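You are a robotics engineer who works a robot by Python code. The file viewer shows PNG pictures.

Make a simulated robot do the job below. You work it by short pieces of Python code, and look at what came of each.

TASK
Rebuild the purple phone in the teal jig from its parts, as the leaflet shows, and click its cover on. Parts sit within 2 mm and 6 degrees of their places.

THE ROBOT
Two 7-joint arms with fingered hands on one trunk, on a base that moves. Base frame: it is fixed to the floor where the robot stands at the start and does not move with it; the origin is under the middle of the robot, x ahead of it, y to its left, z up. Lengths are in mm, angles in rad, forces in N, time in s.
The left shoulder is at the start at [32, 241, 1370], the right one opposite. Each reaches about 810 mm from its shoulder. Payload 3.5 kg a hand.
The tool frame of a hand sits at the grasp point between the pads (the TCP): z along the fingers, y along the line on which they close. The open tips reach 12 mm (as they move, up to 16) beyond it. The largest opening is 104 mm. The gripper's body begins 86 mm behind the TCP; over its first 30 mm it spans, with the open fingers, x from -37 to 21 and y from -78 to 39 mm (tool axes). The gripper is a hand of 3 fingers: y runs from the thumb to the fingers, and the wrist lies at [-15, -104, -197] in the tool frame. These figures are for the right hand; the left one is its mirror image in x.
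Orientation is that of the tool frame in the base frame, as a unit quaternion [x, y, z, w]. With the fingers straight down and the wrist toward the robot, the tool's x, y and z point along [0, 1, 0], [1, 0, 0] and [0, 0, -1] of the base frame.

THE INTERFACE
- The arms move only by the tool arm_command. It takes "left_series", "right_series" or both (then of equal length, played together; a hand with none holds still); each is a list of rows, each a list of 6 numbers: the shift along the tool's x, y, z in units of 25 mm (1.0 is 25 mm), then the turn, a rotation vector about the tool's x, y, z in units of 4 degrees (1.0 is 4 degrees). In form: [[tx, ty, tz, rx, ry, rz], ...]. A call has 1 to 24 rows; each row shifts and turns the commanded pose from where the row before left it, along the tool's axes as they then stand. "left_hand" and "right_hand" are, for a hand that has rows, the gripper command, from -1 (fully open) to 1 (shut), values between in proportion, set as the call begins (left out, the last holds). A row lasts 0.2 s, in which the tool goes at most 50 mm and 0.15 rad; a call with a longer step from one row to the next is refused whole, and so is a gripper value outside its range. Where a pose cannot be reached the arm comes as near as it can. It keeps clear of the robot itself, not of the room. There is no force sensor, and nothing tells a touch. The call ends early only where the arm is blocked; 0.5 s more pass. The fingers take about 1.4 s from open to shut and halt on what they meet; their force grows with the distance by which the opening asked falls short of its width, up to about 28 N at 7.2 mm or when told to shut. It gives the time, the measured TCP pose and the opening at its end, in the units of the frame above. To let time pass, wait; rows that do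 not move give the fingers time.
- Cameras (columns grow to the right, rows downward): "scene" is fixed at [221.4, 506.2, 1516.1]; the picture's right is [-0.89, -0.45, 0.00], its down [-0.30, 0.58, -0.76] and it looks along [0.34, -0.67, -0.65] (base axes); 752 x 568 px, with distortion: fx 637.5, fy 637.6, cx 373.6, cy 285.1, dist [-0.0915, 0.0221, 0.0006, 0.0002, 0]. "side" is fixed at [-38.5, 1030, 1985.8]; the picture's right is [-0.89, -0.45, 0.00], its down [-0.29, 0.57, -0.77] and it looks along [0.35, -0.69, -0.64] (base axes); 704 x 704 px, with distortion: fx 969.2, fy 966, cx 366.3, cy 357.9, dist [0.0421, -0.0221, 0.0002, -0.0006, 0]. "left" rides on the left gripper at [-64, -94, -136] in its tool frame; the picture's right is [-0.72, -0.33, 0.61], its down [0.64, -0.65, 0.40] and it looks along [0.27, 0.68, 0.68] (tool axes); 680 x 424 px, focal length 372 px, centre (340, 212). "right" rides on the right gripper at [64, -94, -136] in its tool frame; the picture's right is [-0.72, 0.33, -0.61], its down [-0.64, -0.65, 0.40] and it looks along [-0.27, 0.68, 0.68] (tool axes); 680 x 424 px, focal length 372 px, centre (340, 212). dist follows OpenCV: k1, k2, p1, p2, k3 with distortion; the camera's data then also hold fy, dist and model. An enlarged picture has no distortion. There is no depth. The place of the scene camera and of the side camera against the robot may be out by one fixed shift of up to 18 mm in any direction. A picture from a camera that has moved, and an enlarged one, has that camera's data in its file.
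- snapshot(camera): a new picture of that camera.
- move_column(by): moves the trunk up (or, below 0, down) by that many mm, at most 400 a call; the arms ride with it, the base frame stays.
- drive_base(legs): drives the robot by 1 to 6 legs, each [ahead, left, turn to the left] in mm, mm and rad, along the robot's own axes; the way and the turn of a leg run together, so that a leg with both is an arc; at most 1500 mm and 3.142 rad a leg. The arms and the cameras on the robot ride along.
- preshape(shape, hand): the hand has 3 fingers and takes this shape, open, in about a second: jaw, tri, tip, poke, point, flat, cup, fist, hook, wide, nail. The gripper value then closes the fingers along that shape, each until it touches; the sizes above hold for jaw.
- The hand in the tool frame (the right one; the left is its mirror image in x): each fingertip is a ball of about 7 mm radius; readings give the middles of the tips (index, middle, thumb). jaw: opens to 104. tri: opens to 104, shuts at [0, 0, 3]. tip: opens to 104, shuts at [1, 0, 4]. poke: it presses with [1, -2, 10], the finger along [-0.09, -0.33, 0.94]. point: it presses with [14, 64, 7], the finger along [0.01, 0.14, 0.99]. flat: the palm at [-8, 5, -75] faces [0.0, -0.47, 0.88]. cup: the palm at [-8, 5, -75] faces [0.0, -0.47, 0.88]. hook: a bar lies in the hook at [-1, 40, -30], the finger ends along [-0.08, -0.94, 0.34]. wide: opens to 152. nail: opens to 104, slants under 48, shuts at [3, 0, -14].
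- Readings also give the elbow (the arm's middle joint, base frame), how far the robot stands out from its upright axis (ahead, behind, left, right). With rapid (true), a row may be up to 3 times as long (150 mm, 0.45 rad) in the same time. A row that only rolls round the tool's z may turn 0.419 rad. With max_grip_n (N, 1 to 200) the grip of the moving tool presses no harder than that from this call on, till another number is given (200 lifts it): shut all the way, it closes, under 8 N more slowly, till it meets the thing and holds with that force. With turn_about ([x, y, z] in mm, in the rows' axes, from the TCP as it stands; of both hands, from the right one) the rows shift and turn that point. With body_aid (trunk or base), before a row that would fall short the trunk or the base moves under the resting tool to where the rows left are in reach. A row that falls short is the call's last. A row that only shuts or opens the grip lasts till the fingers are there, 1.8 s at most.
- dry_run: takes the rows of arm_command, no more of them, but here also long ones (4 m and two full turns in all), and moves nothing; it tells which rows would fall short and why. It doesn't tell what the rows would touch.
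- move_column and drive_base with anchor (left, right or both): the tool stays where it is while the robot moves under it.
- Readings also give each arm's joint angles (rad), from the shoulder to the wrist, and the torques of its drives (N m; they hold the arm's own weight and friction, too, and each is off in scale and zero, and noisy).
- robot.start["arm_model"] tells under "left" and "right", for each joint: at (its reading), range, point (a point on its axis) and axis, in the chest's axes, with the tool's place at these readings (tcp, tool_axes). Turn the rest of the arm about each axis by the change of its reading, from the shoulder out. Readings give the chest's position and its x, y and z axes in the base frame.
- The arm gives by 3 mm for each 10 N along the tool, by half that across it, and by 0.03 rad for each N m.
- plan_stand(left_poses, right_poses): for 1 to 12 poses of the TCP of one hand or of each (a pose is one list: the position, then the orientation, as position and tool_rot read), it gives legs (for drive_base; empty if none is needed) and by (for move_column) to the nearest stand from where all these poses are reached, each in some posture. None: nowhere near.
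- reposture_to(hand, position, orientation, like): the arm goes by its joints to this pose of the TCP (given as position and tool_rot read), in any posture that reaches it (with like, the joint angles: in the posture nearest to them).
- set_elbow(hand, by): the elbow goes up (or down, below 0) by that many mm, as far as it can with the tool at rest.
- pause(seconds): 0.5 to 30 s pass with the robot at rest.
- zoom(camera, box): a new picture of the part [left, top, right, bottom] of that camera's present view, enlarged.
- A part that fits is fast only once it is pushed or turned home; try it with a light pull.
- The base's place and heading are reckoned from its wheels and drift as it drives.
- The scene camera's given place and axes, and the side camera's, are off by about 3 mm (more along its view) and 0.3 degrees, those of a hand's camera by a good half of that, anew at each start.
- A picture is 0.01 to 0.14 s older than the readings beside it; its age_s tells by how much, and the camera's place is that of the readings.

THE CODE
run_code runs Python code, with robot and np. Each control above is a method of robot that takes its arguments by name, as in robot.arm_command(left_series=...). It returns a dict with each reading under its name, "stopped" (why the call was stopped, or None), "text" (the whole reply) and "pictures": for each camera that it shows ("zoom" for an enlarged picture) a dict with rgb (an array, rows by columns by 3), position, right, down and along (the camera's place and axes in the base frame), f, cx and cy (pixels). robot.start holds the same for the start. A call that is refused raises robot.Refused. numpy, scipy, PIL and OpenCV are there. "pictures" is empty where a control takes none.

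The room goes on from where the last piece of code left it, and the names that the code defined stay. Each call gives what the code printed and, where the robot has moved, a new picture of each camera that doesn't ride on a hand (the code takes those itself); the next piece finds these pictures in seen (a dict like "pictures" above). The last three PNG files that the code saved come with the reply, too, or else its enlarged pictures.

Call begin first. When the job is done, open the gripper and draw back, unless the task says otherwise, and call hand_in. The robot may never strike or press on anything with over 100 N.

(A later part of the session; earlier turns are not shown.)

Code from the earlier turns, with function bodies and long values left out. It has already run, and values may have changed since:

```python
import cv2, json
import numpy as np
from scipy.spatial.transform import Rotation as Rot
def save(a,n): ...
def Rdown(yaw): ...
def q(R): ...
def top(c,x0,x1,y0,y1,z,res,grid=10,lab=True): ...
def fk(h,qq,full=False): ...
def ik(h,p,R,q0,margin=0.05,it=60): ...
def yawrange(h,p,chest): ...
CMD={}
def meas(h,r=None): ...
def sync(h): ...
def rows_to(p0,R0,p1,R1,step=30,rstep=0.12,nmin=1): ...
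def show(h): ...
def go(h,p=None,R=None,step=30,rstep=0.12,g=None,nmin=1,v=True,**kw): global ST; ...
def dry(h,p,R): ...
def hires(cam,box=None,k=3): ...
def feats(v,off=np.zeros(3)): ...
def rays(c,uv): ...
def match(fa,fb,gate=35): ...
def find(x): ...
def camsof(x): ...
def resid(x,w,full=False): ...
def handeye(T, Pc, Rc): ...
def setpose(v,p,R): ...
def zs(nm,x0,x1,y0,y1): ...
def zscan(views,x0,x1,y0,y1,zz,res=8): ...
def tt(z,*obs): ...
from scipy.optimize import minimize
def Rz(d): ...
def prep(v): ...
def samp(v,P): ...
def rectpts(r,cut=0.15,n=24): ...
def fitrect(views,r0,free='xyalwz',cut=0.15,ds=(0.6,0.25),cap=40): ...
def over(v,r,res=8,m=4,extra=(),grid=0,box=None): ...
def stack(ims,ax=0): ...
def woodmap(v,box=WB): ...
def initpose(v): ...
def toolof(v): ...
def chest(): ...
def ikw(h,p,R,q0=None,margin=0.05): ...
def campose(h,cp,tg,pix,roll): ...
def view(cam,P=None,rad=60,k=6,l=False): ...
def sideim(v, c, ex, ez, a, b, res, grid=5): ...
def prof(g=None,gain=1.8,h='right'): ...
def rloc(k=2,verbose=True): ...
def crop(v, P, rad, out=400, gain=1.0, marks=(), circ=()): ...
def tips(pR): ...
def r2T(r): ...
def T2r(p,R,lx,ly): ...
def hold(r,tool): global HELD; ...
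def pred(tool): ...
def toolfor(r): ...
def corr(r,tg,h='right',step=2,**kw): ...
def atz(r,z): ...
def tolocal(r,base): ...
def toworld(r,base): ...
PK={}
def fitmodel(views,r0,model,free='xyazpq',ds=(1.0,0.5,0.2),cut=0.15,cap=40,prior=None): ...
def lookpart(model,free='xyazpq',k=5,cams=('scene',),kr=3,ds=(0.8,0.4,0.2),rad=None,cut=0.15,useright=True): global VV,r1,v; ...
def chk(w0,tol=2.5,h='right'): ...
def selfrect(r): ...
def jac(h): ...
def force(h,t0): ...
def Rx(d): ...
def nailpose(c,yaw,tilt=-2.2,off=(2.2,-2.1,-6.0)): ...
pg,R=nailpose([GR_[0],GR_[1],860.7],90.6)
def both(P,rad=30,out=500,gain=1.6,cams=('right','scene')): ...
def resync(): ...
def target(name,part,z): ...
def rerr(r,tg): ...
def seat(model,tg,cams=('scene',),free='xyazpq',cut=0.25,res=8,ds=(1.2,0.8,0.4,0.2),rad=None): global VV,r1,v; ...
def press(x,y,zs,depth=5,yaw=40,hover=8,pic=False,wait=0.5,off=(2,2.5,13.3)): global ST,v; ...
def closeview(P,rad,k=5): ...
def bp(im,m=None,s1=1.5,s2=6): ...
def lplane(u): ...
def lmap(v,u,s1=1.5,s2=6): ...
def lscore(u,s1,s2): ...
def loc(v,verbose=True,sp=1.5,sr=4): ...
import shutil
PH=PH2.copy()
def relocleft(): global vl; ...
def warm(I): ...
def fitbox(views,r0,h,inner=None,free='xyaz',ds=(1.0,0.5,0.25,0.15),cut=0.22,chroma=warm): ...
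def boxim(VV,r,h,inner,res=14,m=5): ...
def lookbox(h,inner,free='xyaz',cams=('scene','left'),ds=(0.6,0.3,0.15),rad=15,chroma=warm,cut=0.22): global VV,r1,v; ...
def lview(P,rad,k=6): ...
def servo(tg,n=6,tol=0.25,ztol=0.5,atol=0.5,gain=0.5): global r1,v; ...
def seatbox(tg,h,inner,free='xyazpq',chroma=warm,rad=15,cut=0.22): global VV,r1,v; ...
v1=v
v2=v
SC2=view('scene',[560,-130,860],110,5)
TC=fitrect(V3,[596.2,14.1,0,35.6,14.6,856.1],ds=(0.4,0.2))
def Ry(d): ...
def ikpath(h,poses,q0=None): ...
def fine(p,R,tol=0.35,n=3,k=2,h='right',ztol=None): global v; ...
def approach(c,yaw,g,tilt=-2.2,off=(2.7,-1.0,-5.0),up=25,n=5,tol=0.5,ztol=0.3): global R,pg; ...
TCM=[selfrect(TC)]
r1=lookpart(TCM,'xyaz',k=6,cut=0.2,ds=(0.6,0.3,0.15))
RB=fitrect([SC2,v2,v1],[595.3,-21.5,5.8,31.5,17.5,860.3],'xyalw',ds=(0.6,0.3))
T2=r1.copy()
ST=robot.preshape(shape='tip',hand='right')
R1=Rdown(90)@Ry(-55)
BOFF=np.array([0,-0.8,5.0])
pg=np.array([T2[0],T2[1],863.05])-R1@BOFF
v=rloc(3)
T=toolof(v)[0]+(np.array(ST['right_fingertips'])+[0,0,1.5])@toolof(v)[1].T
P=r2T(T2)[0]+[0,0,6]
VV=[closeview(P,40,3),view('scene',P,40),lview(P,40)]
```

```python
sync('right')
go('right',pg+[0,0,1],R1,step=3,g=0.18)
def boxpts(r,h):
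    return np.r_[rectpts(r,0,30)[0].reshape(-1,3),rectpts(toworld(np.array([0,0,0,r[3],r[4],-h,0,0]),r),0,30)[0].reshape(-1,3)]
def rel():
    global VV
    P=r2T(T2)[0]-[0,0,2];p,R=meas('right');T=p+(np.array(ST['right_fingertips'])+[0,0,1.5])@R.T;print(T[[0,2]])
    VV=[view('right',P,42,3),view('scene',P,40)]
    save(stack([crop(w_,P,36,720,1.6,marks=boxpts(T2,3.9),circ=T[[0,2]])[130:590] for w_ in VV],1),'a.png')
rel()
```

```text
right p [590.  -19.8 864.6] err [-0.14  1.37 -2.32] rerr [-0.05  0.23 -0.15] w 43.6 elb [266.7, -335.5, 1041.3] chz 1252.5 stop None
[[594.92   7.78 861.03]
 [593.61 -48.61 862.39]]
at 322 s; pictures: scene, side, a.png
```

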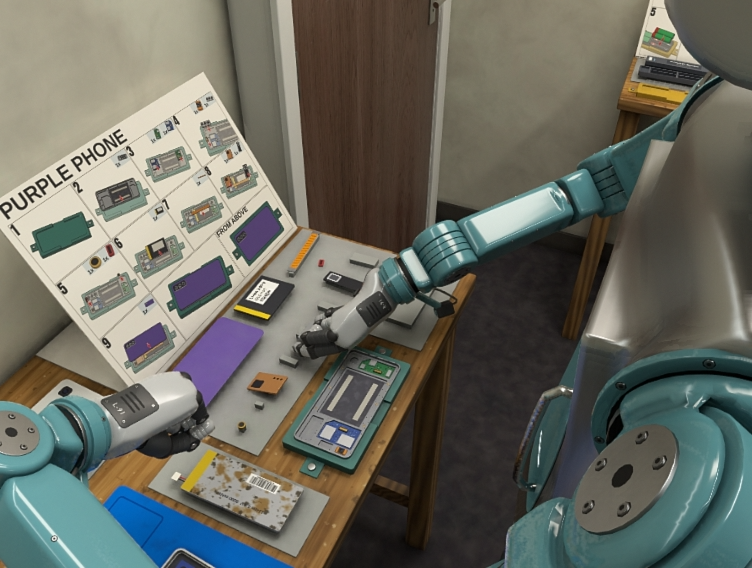

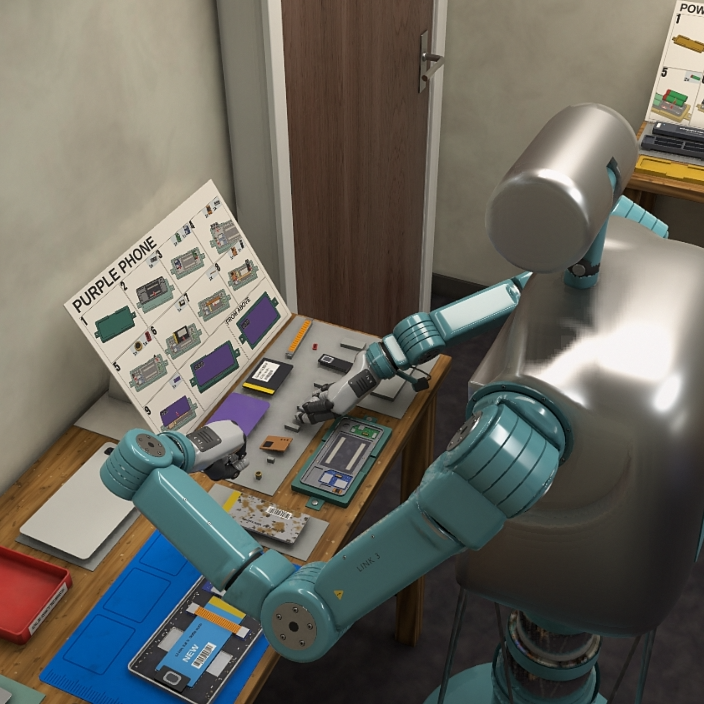

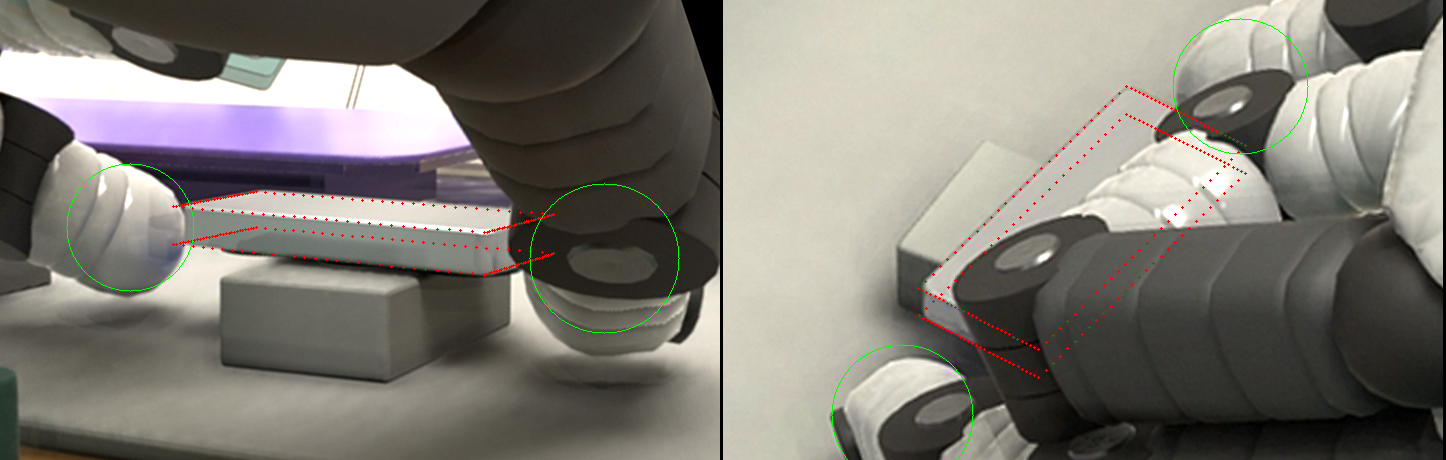

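```python
go('right',CMD['right'][0]+[0,-1.2,2.1],step=3,g=0.25)
rel()
```

```text
right p [590.1 -22.6 866.3] err [-0.04 -0.23 -2.72] rerr [-0.05  0.23 -0.15] w 36.5 elb [265.6, -339.1, 1040.0] chz 1252.5 stop None
[[594.15   2.09 861.87]
 [593.1  -47.41 863.91]]
at 323 s; pictures: scene, side, a.png
```

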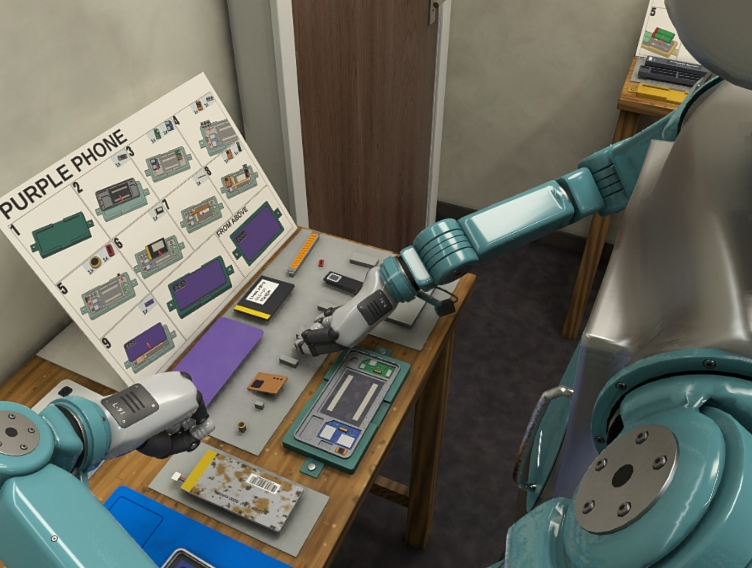

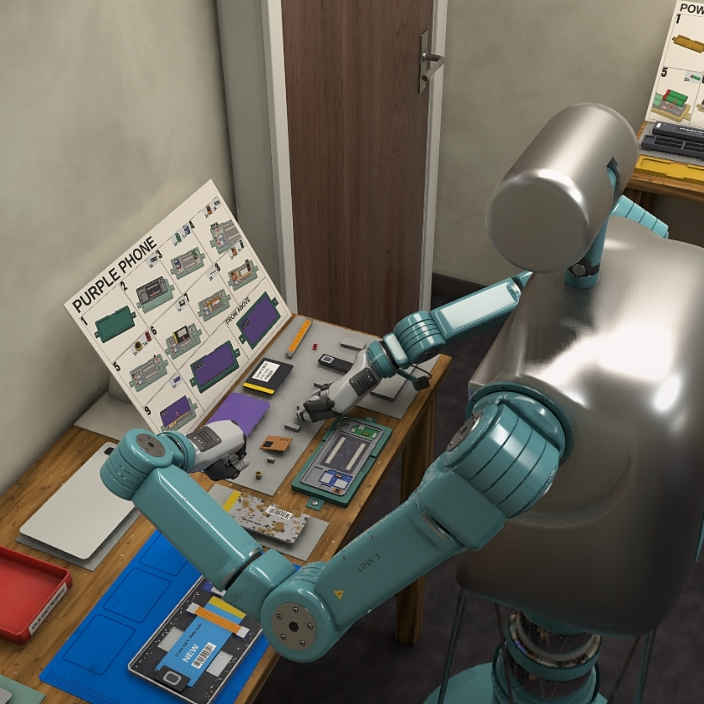

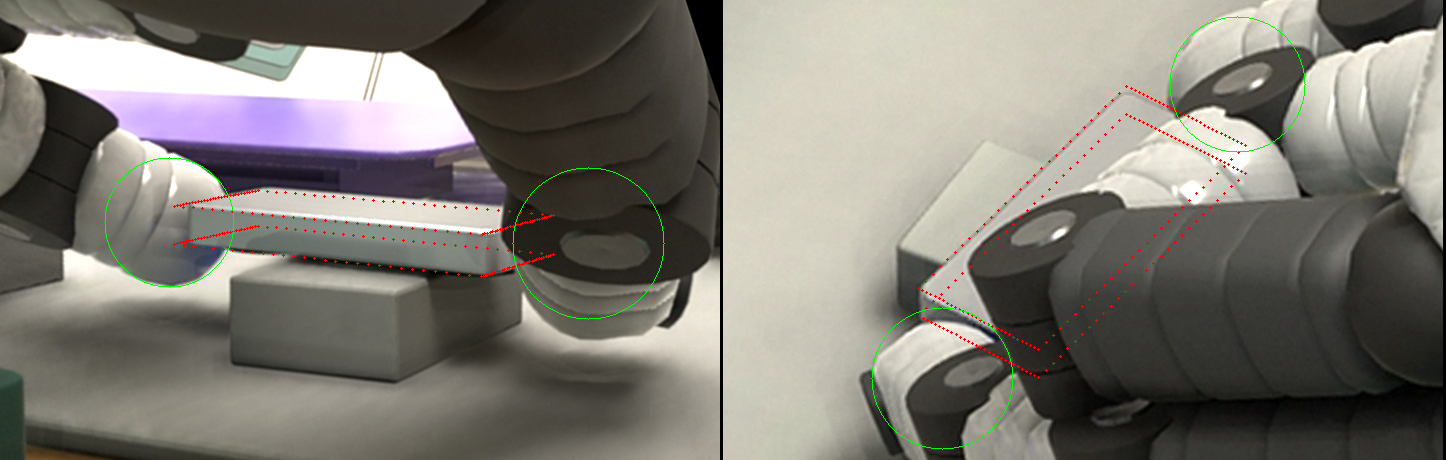

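```python
go('right',CMD['right'][0]+[0,0,0.7],step=3)
go('right',g=1,nmin=2,max_grip_n=6)
rel();shutil.copy('a.png','b.png');W0=ST['right_grip_width']
go('right',CMD['right'][0]+[0,0,5],step=1.5)
ST=robot.pause(seconds=2);show('right')
rel()
```

```text
right p [590.3 -21.4 867.6] err [ 0.16  0.97 -2.12] rerr [-0.05  0.23 -0.15] w 39.0 elb [265.6, -339.1, 1040.0] chz 1252.5 stop None
right p [589.9 -20.7 868.2] err [-0.24  1.67 -1.52] rerr [-0.05  0.23 -0.15] w 30.2 elb [264.4, -338.8, 1041.2] chz 1252.5 stop None
[[594.65   2.48 865.11]
 [593.3  -44.91 866.02]]
right p [589.8 -21.  872.9] err [-0.34  1.37 -1.82] rerr [-0.05  0.23 -0.15] w 29.2 elb [266.9, -343.3, 1044.3] chz 1252.5 stop None
right p [589.8 -21.  872.8] err [-0.34  1.37 -1.92] rerr [-0.05  0.23 -0.15] w 31.5 elb [266.9, -343.3, 1044.3] chz 1252.5 stop None
[[593.11   0.89 868.89]
 [594.67 -44.91 871.66]]
at 328 s; pictures: scene, side, b.png, a.png
```

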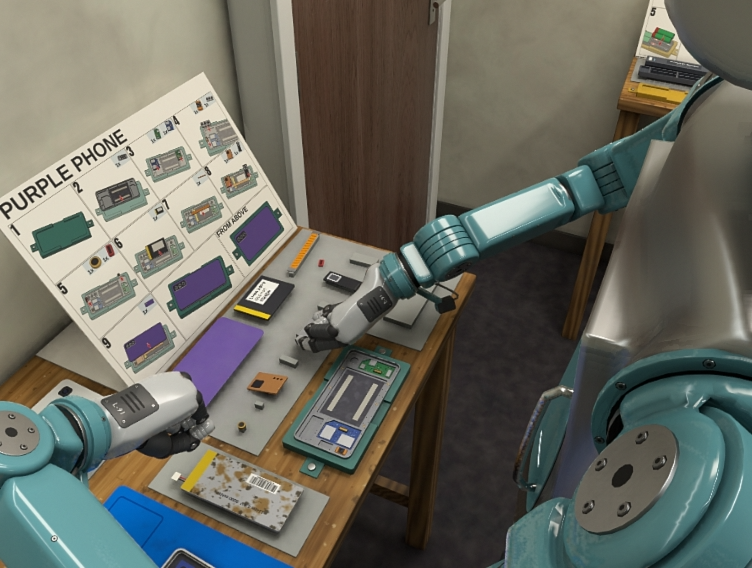

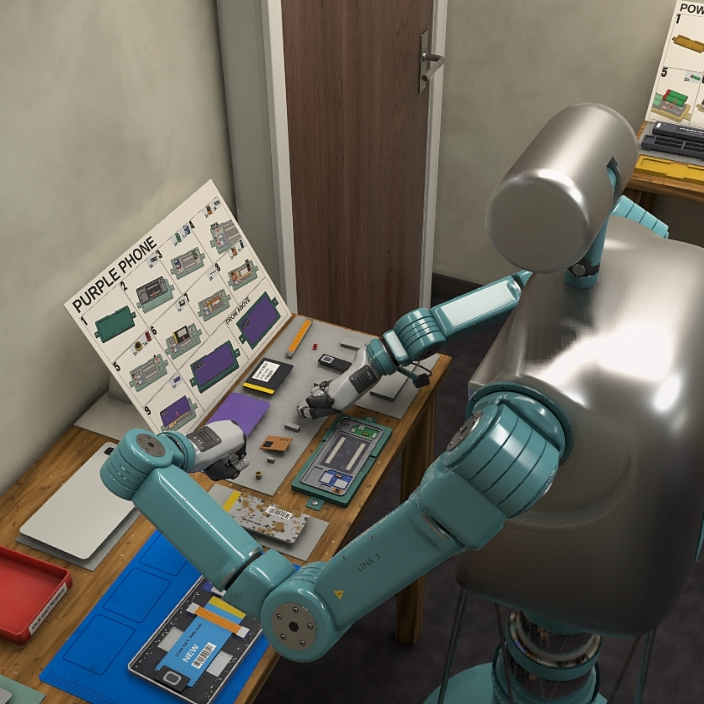

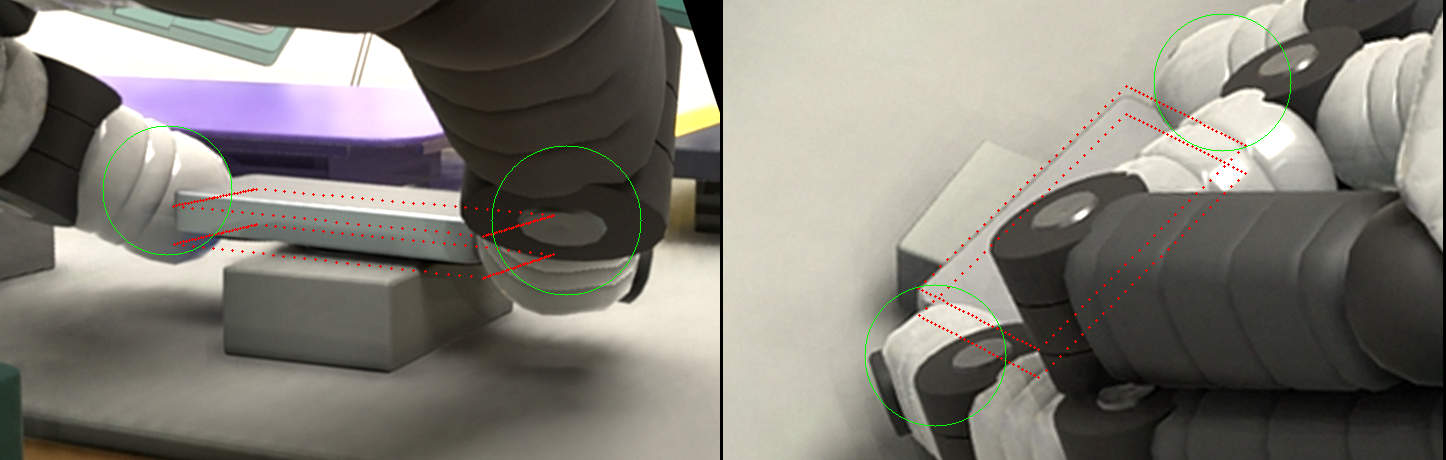

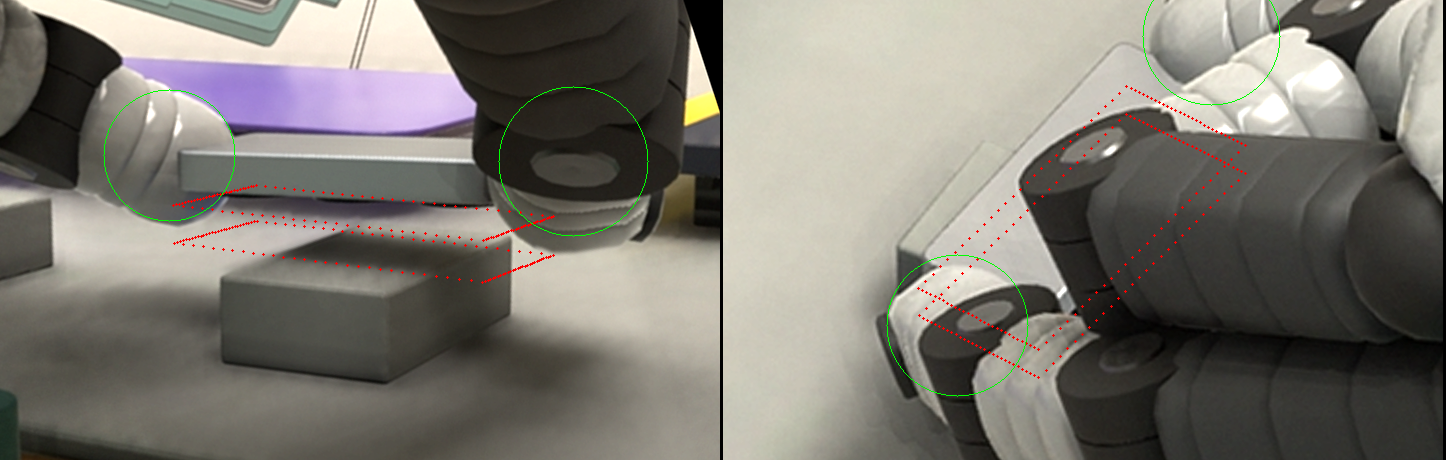

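```python
ST=robot.pause(seconds=4);show('right');print(ST['right_fingertips'])
rel();shutil.copy('a.png','b.png')
def ballpose(c,R): return np.array(c,float)-R@BOFF,R
go('right',*ballpose([590,-40,880],R1),step=4);chk(30.5,3)
go('right',*ballpose([570,-70,880],Rdown(70)),step=6,rstep=0.06);chk(30.5,3)
v=rloc(2);resync();print(ST['right_fingertips'])
both(toolof(v)[0]+toolof(v)[1]@BOFF,32,450,cams=('right','scene'))
```

```text
right p [589.8 -21.  872.8] err [-0.34  1.37 -1.92] rerr [-0.05  0.23 -0.15] w 31.1 elb [266.9, -343.3, 1044.3] chz 1252.5 stop None
[[0.2, 21.9, 4.7], [-9.1, -3.7, -57.6], [-1.0, -23.2, 3.3]]
[[594.81   0.88 869.04]
 [594.24 -44.21 870.87]]
right p [585.6 -37.8 879.3] err [-0.3   1.4  -3.57] rerr [-0.05  0.23 -0.15] w 30.8 elb [257.9, -355.7, 1053.3] chz 1252.5 stop None
right p [570.4 -68.2 884.3] err [ 0.13  1.05 -0.7 ] rerr [-0.07  0.25  0.3 ] w 30.8 elb [331.9, -345.7, 1108.0] chz 1252.5 stop None
loc right [(20000, 0.94)] [-0.48  0.21 -0.33 -2.12 -1.99  0.23]
true tool [570.17 -68.26 884.02] vs cmd [-0.1   0.99 -0.98] rot [-0.19  0.13  0.32]
[[0.2, 21.9, 4.7], [-9.1, -3.7, -57.6], [-1.0, -23.2, 3.3]]
at 337 s; pictures: scene, side, b.png, a.png
```

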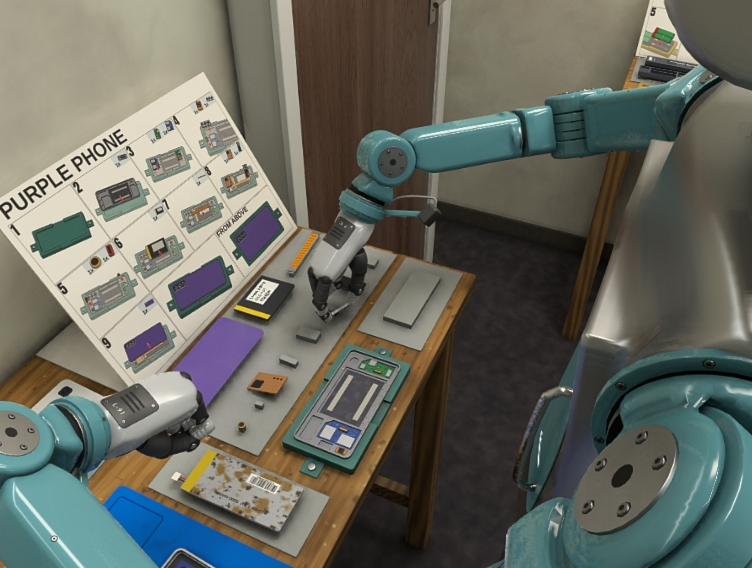

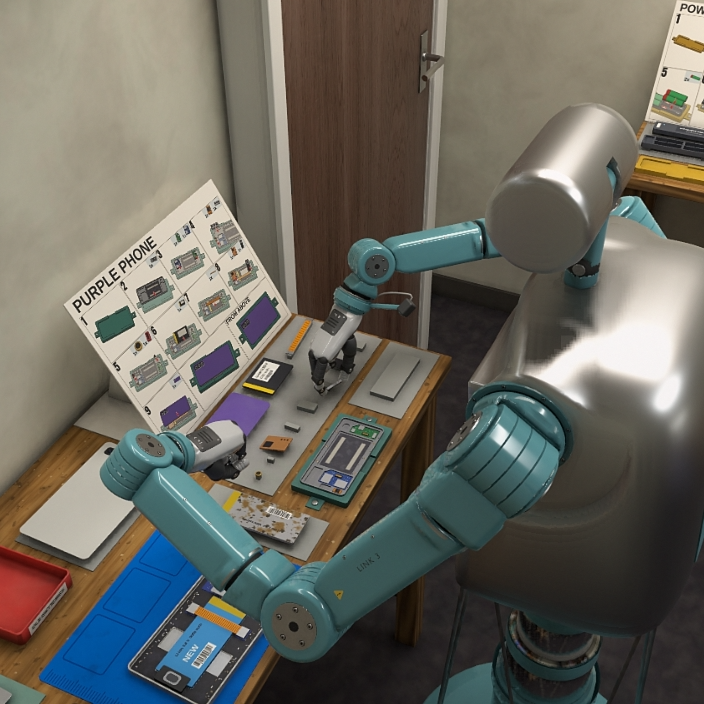

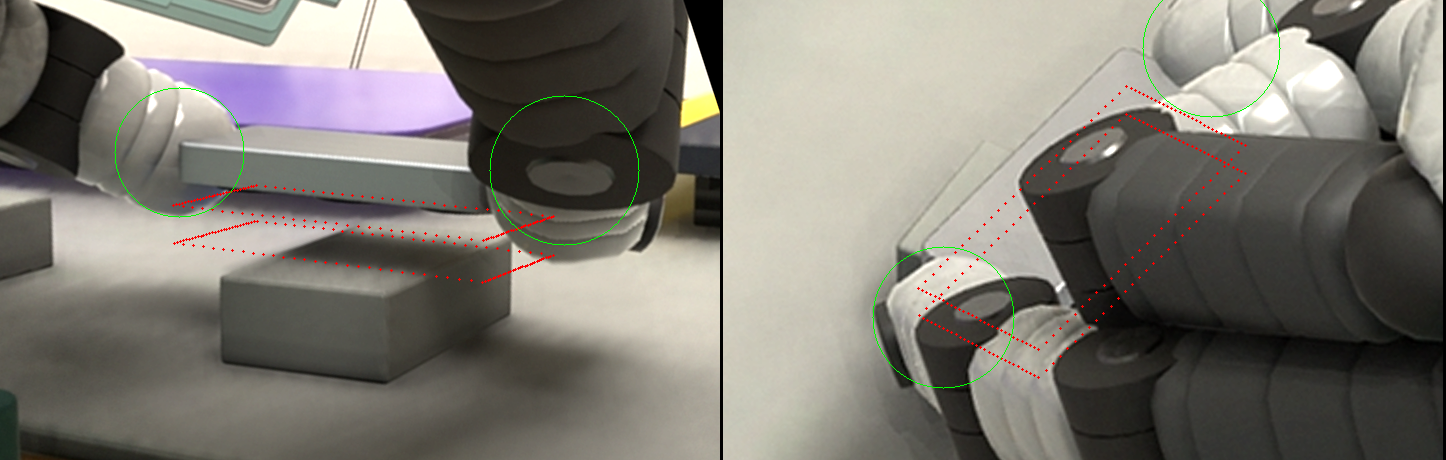

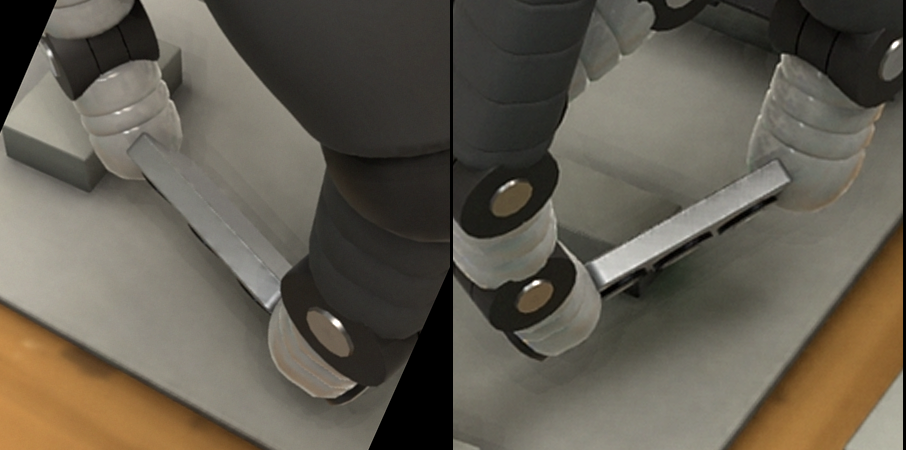

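```python
go('right',*ballpose([540,-120,884],Rdown(45)),step=10,rstep=0.08,v=False);chk(30.5,3)
go('right',*ballpose([498,-192,884],Rdown(2)),step=10,rstep=0.08,v=False);chk(30.5,3)
R2=Rdown(2)@Ry(72)
dry('right',*ballpose([498,-192,884],R2))
go('right',*ballpose([498,-192,884],R2),rstep=0.06);chk(30.5,3)
sync('right')
go('right',*ballpose([498,-192,875],R2),step=3);chk(30.5,3)
P=meas('right')[0]+meas('right')[1]@BOFF;print(P)
VV=[view('right',P,42,3),view('scene',P,40),lview(P,40)]
save(stack([crop(w_,P-[0,0,4],34,450,1.6) for w_ in VV],1),'a.png')
```

```text
every row is in reach
right fingertips at the last pose, as now bent (base frame): [[522.0, -193.0, 883.0], [498.0, -256.0, 893.0], [476.0, -195.0, 883.0]]
right p [ 499.3 -197.8  883.8] err [ 0.33 -1.08 -1.75] rerr [ 0.28 -0.13  0.11] w 31.5 elb [158.8, -393.7, 1066.3] chz 1252.4 stop None
right p [ 498.5 -196.8  876.7] err [-0.47 -0.08  0.15] rerr [0.22 0.03 0.03] w 31.0 elb [153.3, -381.0, 1053.6] chz 1252.2 stop None
[ 497.53 -192.07  875.17]
loc left [(20000, 0.85)] [ 0.26 -2.81 -4.87 -2.9   2.13  3.79]
at 347 s; pictures: scene, side, a.png
```

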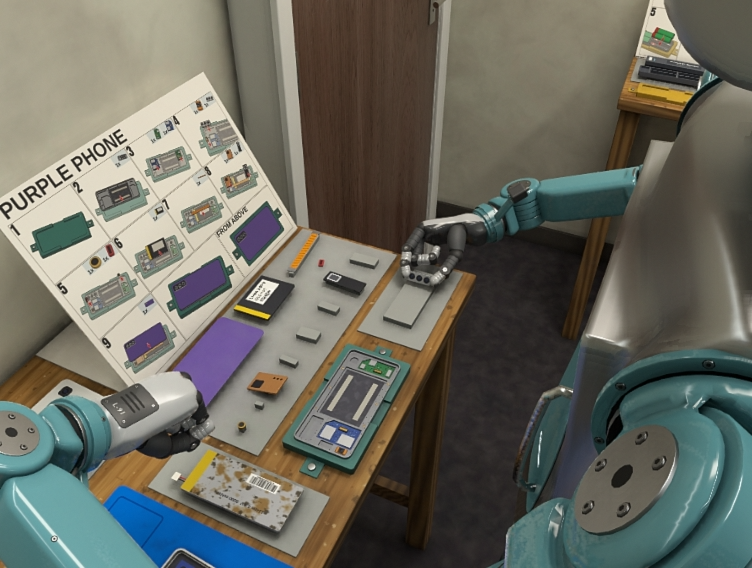

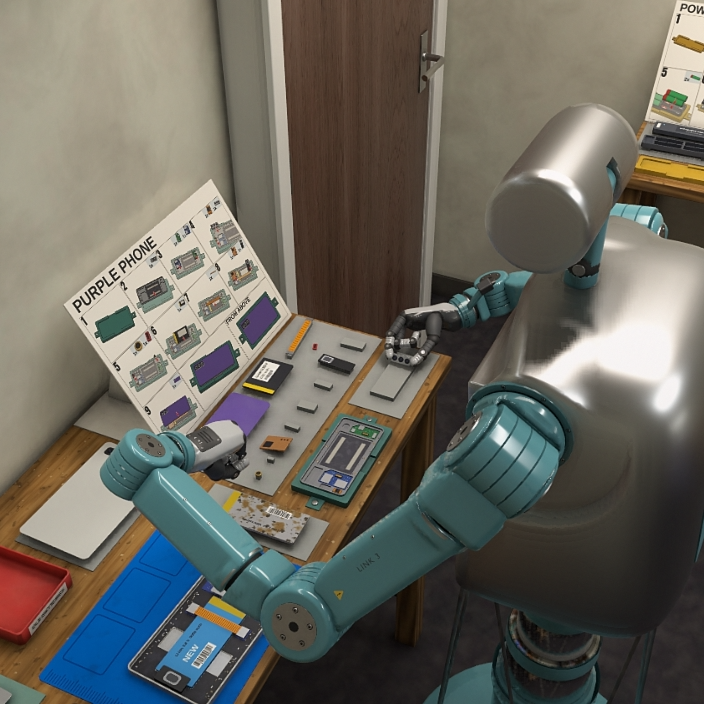

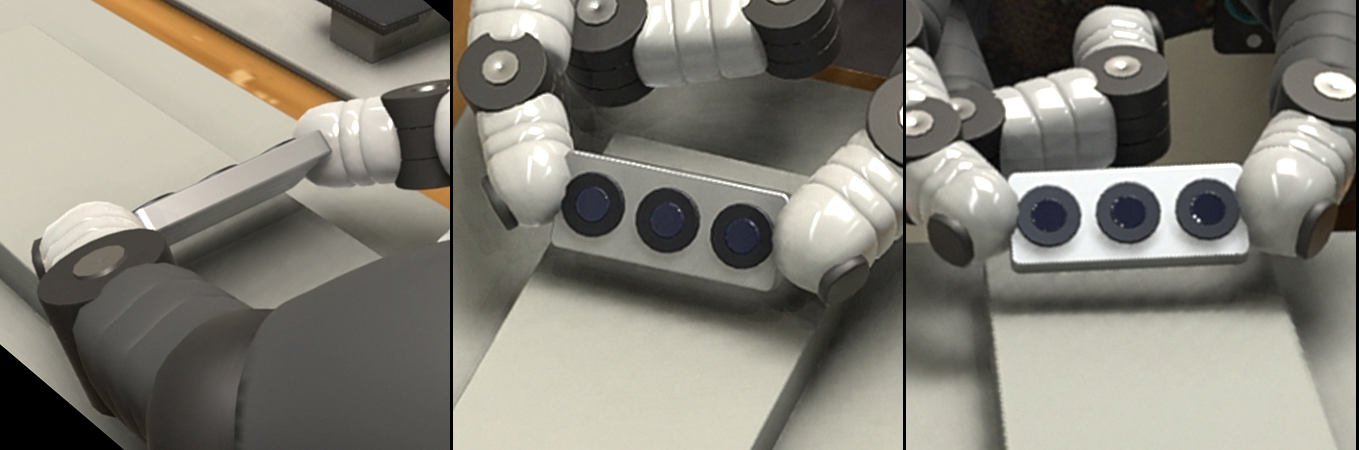

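```python
go('right',*ballpose([497.3,-192,868.3],R2),step=1.5);chk(30.5,3)
P=meas('right')[0]+meas('right')[1]@BOFF;print(P)
save(stack([crop(w_,P,34,400,1.6) for w_ in (view('scene',P,40),lview(P,40))],1),'b.png')
go('right',g=0.1,nmin=3)
go('right',CMD['right'][0]+[0,-3,35],step=6)
save(stack([crop(w_,P-[0,0,4],34,400,1.6) for w_ in (view('scene',P,40),lview(P,40))],1),'a.png')
```

```text
right p [ 497.8 -197.   869.8] err [-0.47 -0.28 -0.05] rerr [ 0.28 -0.03 -0.02] w 31.1 elb [154.1, -377.6, 1046.8] chz 1252.2 stop None
[ 496.84 -192.27  868.28]
loc left [(20000, 0.84)] [ 0.27 -2.86 -4.91 -2.89  2.12  3.83]
right p [ 498.8 -197.8  870.4] err [ 0.53 -1.08  0.55] rerr [ 0.28 -0.03 -0.02] w 46.1 elb [154.1, -377.6, 1046.8] chz 1252.2 stop None
right p [ 499.  -199.9  904.5] err [ 0.73 -0.18 -0.35] rerr [ 0.06 -0.03 -0.02] w 46.1 elb [144.5, -388.1, 1062.4] chz 1252.5 stop None
loc left [(20000, 0.85)] [ 0.19 -2.77 -4.96 -3.06  2.22  3.75]
at 351 s; pictures: scene, side, b.png, a.png
```

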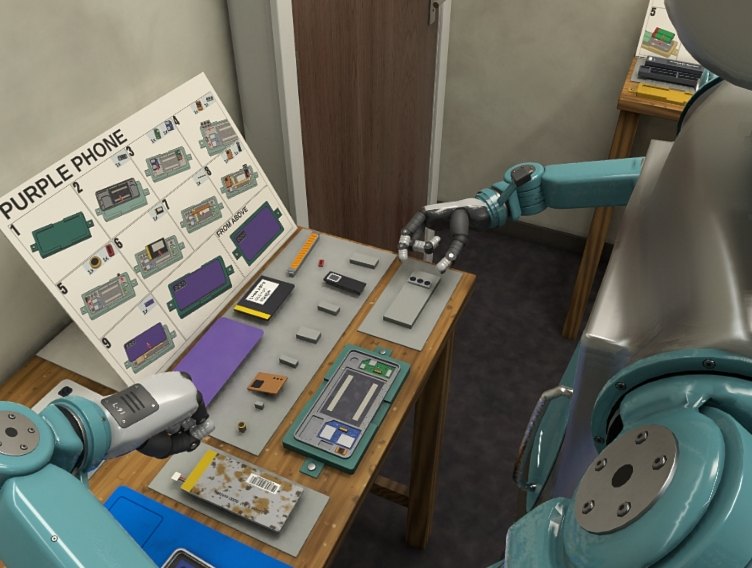

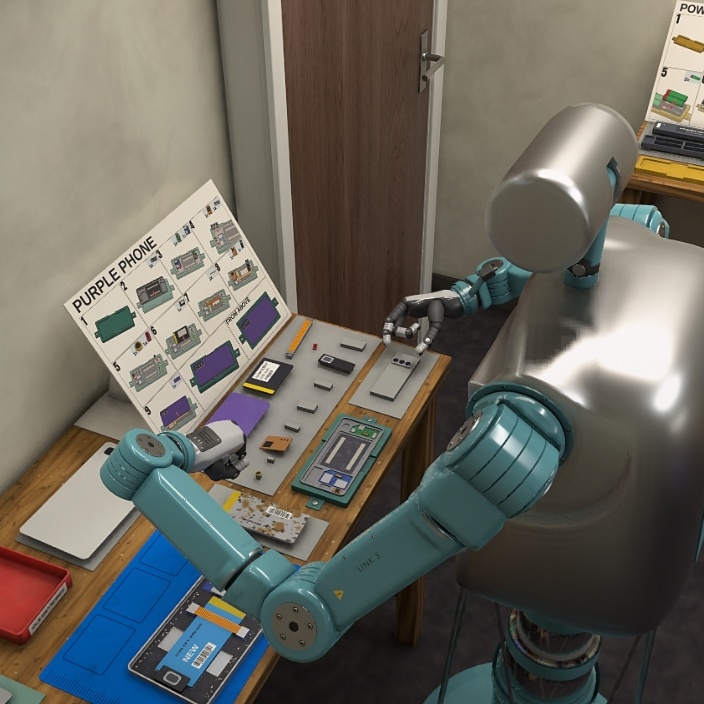

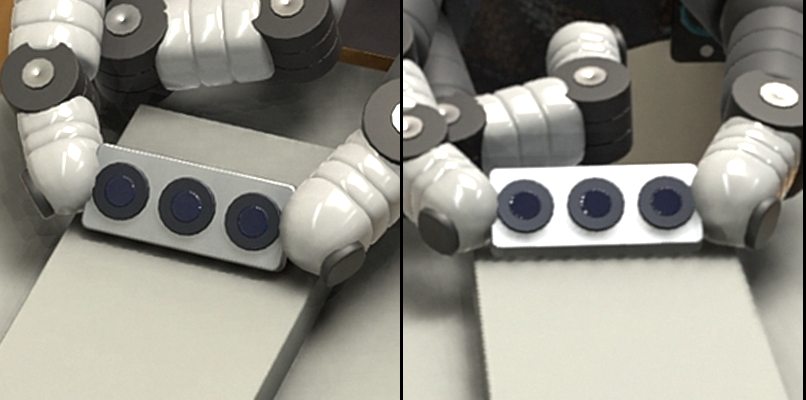

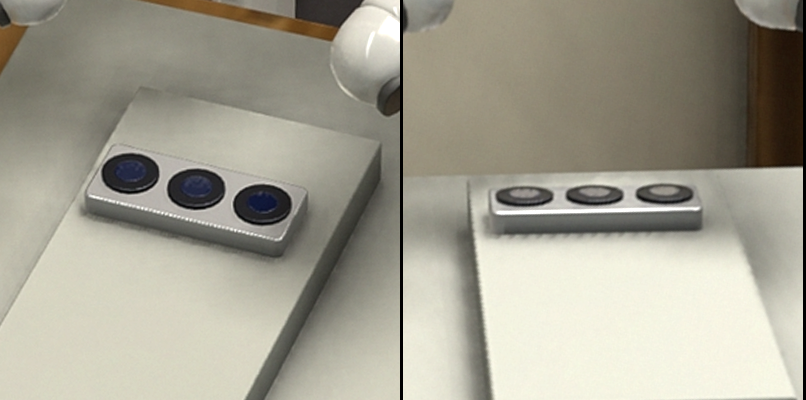

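```python
go('right',[510,-215,915],Rdown(45),step=10,rstep=0.1,v=False)
go('right',[535,-225,905],Rdown(90),step=10,v=False)
ST=robot.preshape(shape='nail',hand='right');go('right',g=0.65,nmin=6,v=False)
_rp=rectpts
def rectpts(r,cut=0.15,n=24):
    if r[4]>0: return _rp(r,cut,n)
    raise ValueError
def modelpts(model,cut):
    PL=[];NL=[]
    for m in model:
        if isinstance(m,tuple):
            t=np.linspace(0,2*np.pi,48,endpoint=False);N=np.c_[np.cos(t),np.sin(t),0*t];PL.append(N*m[3]+m[:3]);NL.append(N)
        else:
            a,b=_rp(m,cut);PL.append(a.reshape(-1,3));NL.append(np.repeat(b,a.shape[1],0))
    return np.concatenate(PL),np.concatenate(NL)
def fitmodel(views,r0,model,free='xyazpq',ds=(1.0,0.5,0.2),cut=0.15,cap=40):
    r=np.array(r0,float)
    if len(r)<8: r=np.r_[r,0,0]
    idx=['xyalwzpq'.index(k) for k in free]
    sc=np.array([1,1,57/max(r[3],r[4])*2,1,1,1,57/r[4]*2,57/r[3]*2])[idx]
    PL,NL=modelpts(model,cut)
    for d in ds:
        QL=PL[None]+np.array([-d,-d/2,d/2,d])[:,None,None]*NL[None]
        def f(u):
            rr=r.copy();rr[idx]+=u*sc;p,R=r2T(rr);Q=QL@R.T+p;s=0
            for v in views:
                I=samp(v,Q);g=np.nan_to_num(np.linalg.norm((I[0]+I[1]-I[2]-I[3])/2,axis=-1))
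                s+=np.log1p(g/cap*3).mean()
            return -s
        u=np.zeros(len(idx))
        for rep in range(2):
            u=minimize(f,u,method='Nelder-Mead',options=dict(initial_simplex=u+np.vstack([np.zeros(len(idx)),np.eye(len(idx))*d/(1+rep)]),xatol=0.01,fatol=1e-4)).x
        r[idx]+=u*sc
    return r
def modim(VV,r,model,rad=None,out=400,cut=0.1,gain=1.5):
    p,R=r2T(r);rad=rad or max(r[3],r[4])/2+5
    return stack([crop(w_,p,rad,out,gain,marks=(modelpts(model,cut)[0]@R.T+p)[::2]) for w_ in VV],1)
v=rloc(3);resync();P=np.array([498,-195,864.]);VV=[closeview(P,28,4),view('scene',P,28)]
save(stack([top(w_,473,523,-210,-180,864.3,10,5) for w_ in VV],1),'b.png')
```

```text
loc right [(20000, 0.95)] [-0.78  1.84  0.67 -2.61  1.   -1.17]
true tool [ 535.5  -224.19  905.35] vs cmd [0.5  0.81 0.35] rot [ 0.19  0.29 -0.3 ]
at 361 s; pictures: scene, side, b.png
```

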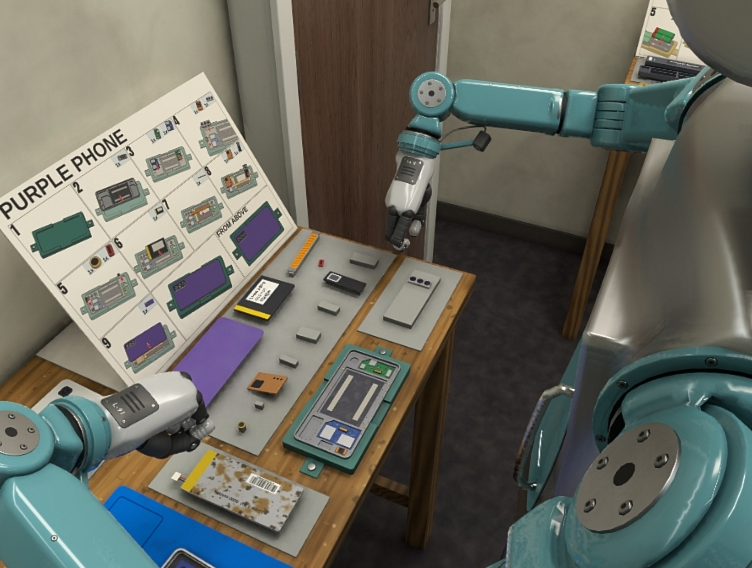

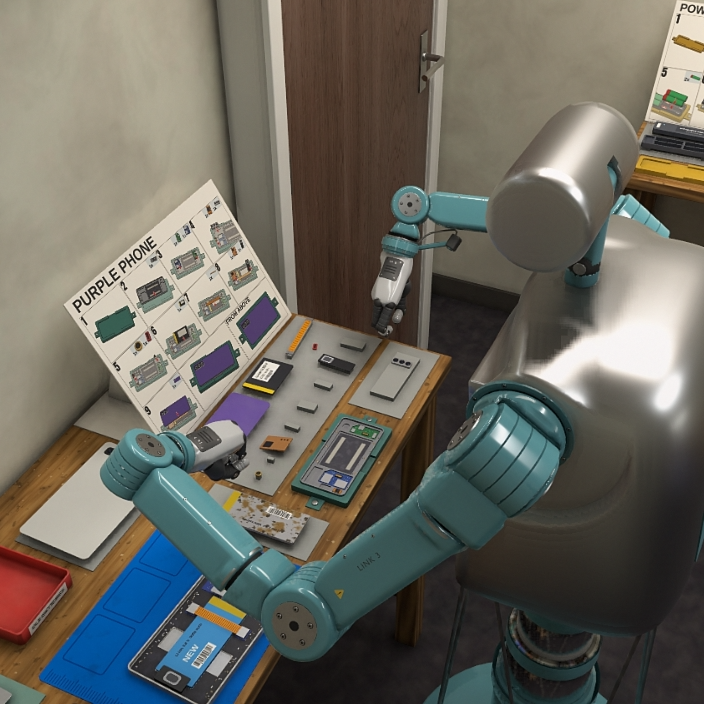

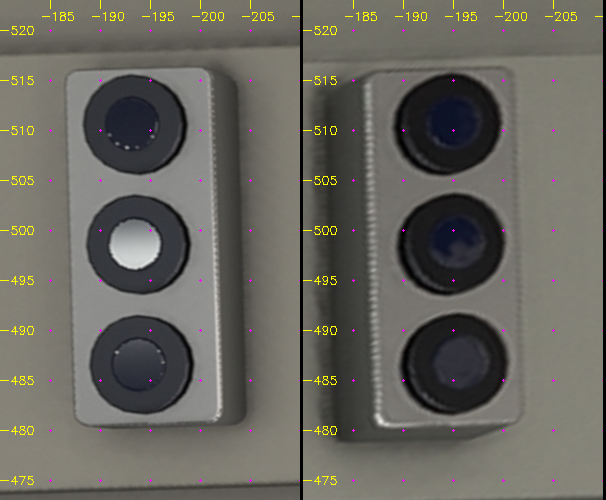

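```python
TCM=[selfrect(TC)]+[(a,0,0.35,5.0) for a in (-12,0,12)]
T3=fitmodel(VV,[498.4,-194.2,1.6,TC[3],TC[4],864.3],TCM,'xyaz',ds=(0.4,0.2));print(T3)
approach([T3[0],T3[1],862.5],T3[2]+90,0.65,off=(3.2,-1.0,-5.0),up=30)
hold(T3,toolof(v))
go('right',g=1,nmin=2,max_grip_n=5);print(ST['right_fingertips']);W0=ST['right_grip_width'];chk(10.5)
go('right',CMD['right'][0]+[0,0,7],step=2);chk(W0)
r1=lookpart(TCM,'xyazpq',k=6,cut=0.2,ds=(0.8,0.4,0.2));hold(r1,toolof(v));resync()
save(modim(VV,r1,TCM),'a.png')
```

```text
[ 498.44 -194.19    1.76   35.54   14.69  864.34    0.      0.  ]
fine err [-1.21  1.66 -1.72] [0.31 0.06 0.06]
fine err [-0.16 -0.17  0.24] [0.36 0.05 0.06]
fine err [ 0.4  -0.97 -1.34] [0.34 0.08 0.08]
fine err [-0.08 -0.06 -0.21] [0.33 0.05 0.06]
right p [ 502.2 -191.7  857.8] err [1.19 0.51 0.72] rerr [-0.3  -0.15 -0.16] w 18.7 elb [256.0, -386.1, 1087.4] chz 1254.0 stop None
[[3.1, 16.0, -13.7], [-9.2, -3.9, -46.7], [1.7, -16.7, -14.9]]
held at [ 3.27 -1.04 -6.63]
right p [ 502.  -193.   857.3] err [ 0.99 -0.79  0.22] rerr [-0.41 -0.15 -0.16] w 10.0 elb [256.0, -386.1, 1087.4] chz 1254.0 stop None
[[2.5, 10.9, -13.5], [-8.4, -3.1, -52.8], [2.7, -14.6, -14.8]]
right p [ 499.1 -193.5  863.3] err [-1.91 -1.29 -0.78] rerr [-0.41 -0.15 -0.16] w 9.3 elb [254.5, -386.0, 1091.8] chz 1254.0 stop None
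loc right [(20000, 0.94)] [2.36 0.78 1.   0.45 1.23 1.91]
true tool [ 501.11 -192.54  864.27] vs cmd [ 0.09 -0.33  0.19] rot [-0.39 -0.08 -0.05]
pred [ 497.86 -193.89    1.77   35.54   14.69  870.85   -0.01   -0.03]
fit  [ 497.61 -193.94    0.27   35.54   14.69  869.99    0.34   -3.2 ]
held at [ 3.53 -1.11 -5.77]
at 367 s; pictures: scene, side, a.png
```

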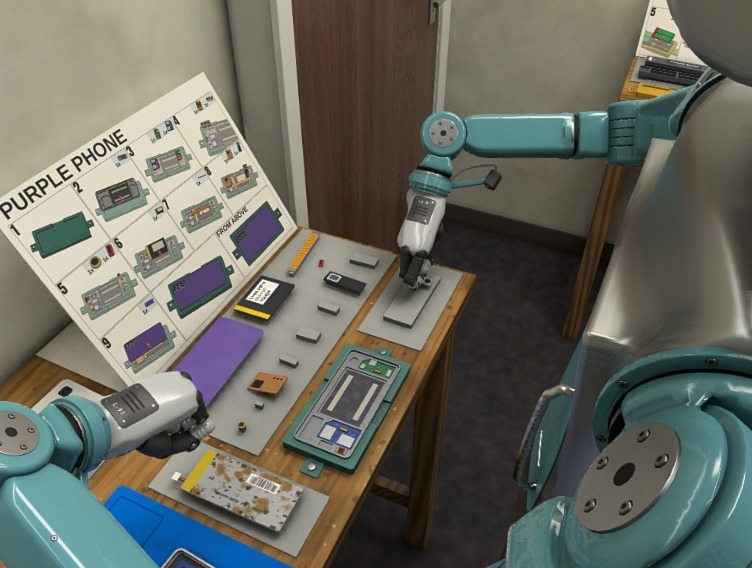

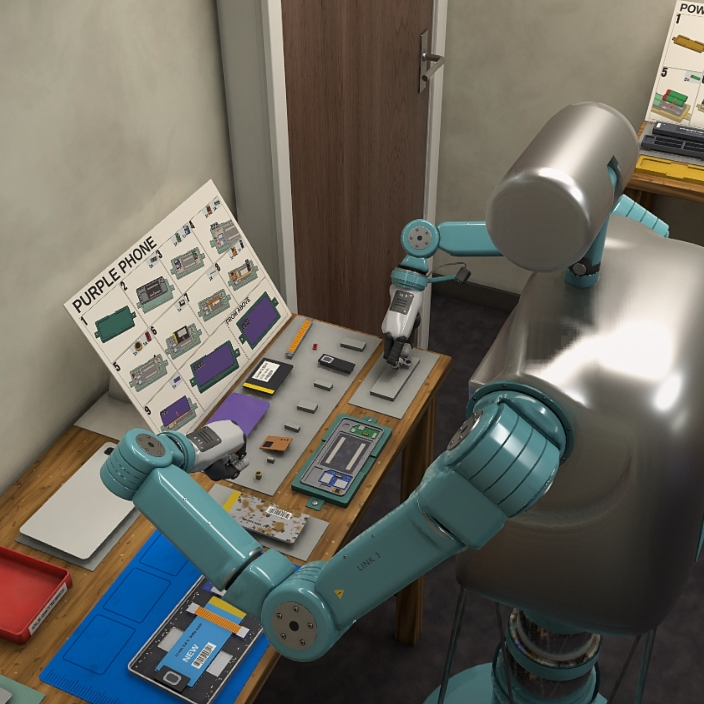

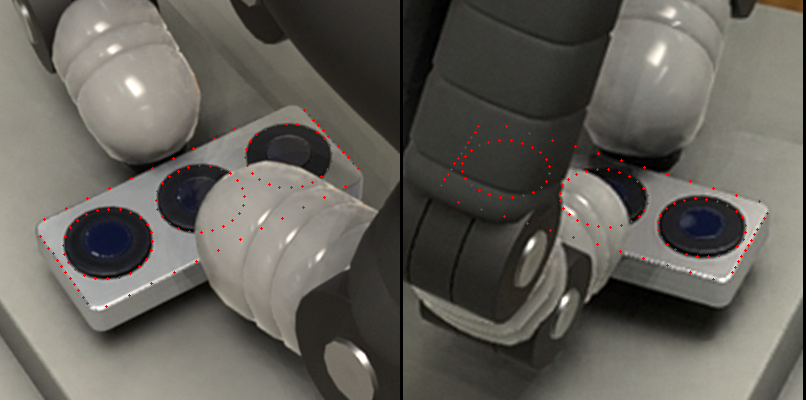

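```python
z0=HELD[0][2]
ST=robot.pause(seconds=5)
r1=lookpart(TCM,'xyazpq',k=6,cut=0.2,ds=(0.5,0.25,0.15));hold(r1,toolof(v))
assert abs(HELD[0][2]-z0)<0.35
TGc=toworld(PK['cam'],PH);TGc[2]-=90;TGc[3:6]=TC[3],TC[4],862.5;print(TGc)
go('right',CMD['right'][0]+[0,0,6],step=2,v=False);chk(W0)
p_,R_=toolfor(atz(TGc,877))
go('right',None,R_,rstep=0.07,v=False);chk(W0)
go('right',p_,R_,step=10,v=False);chk(W0)
go('right',*toolfor(atz(TGc,870)),step=3);chk(W0)
def lookpart(model,free='xyazpq',k=6,cams=('scene',),kr=3,ds=(0.8,0.4,0.2),rad=None,cut=0.15,pic=True):
    global v,r1,VV
    v=rloc(kr);r0=pred(toolof(v));print('pred',r0);P=r2T(r0)[0]
    rad=rad or max(r0[3],r0[4])/2+5
    VV=[v]+[lview(P,rad,k) if c=='left' else view(c,P,rad,k) for c in cams]
    r1=fitmodel(VV,r0,model,free,ds=ds,cut=cut);print('fit ',r1)
    if pic: save(modim(VV,r1,model),'a.png')
    return r1
r1=lookpart(TCM,cams=('scene','left'),cut=0.2);hold(r1,toolof(v))
```

```text
loc right [(20000, 0.94)] [2.36 0.81 1.02 0.34 1.77 1.74]
true tool [ 501.15 -192.64  864.14] vs cmd [ 0.05 -0.1  -0.12] rot [-0.01  0.03 -0.01]
pred [ 497.66 -194.04    0.26   35.54   14.69  869.87    0.34   -3.17]
fit  [ 497.87 -194.2     3.46   35.54   14.69  870.19    2.56   -3.98]
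held at [ 3.33 -1.27 -6.09]
[504.86 117.13 -87.28  35.54  14.69 862.5    0.     0.  ]
right p [503.9 114.  862.7] err [-2.21 -0.25 -0.98] rerr [-0.12 -0.13 -0.18] w 9.5 elb [265.8, -144.3, 971.6] chz 1252.4 stop None
loc right [(20000, 0.93)] [-0.17 -0.31 -0.42 -0.68 -1.89  0.6 ]
true tool [504.02 113.65 862.49] vs cmd [-2.09 -0.61 -1.19] rot [-0.15 -0.24 -0.15]
pred [502.75 116.54 -87.42  35.54  14.69 868.8   -0.15  -0.24]
loc left [(20000, 0.72)] [ 0.66 -2.6  -5.   -3.72  2.78  2.8 ]
fit  [502.68 117.04 -88.11  35.54  14.69 868.09  -6.2   -0.98]
held at [ 3.78 -1.33 -5.34]
at 386 s; pictures: scene, side, a.png
```

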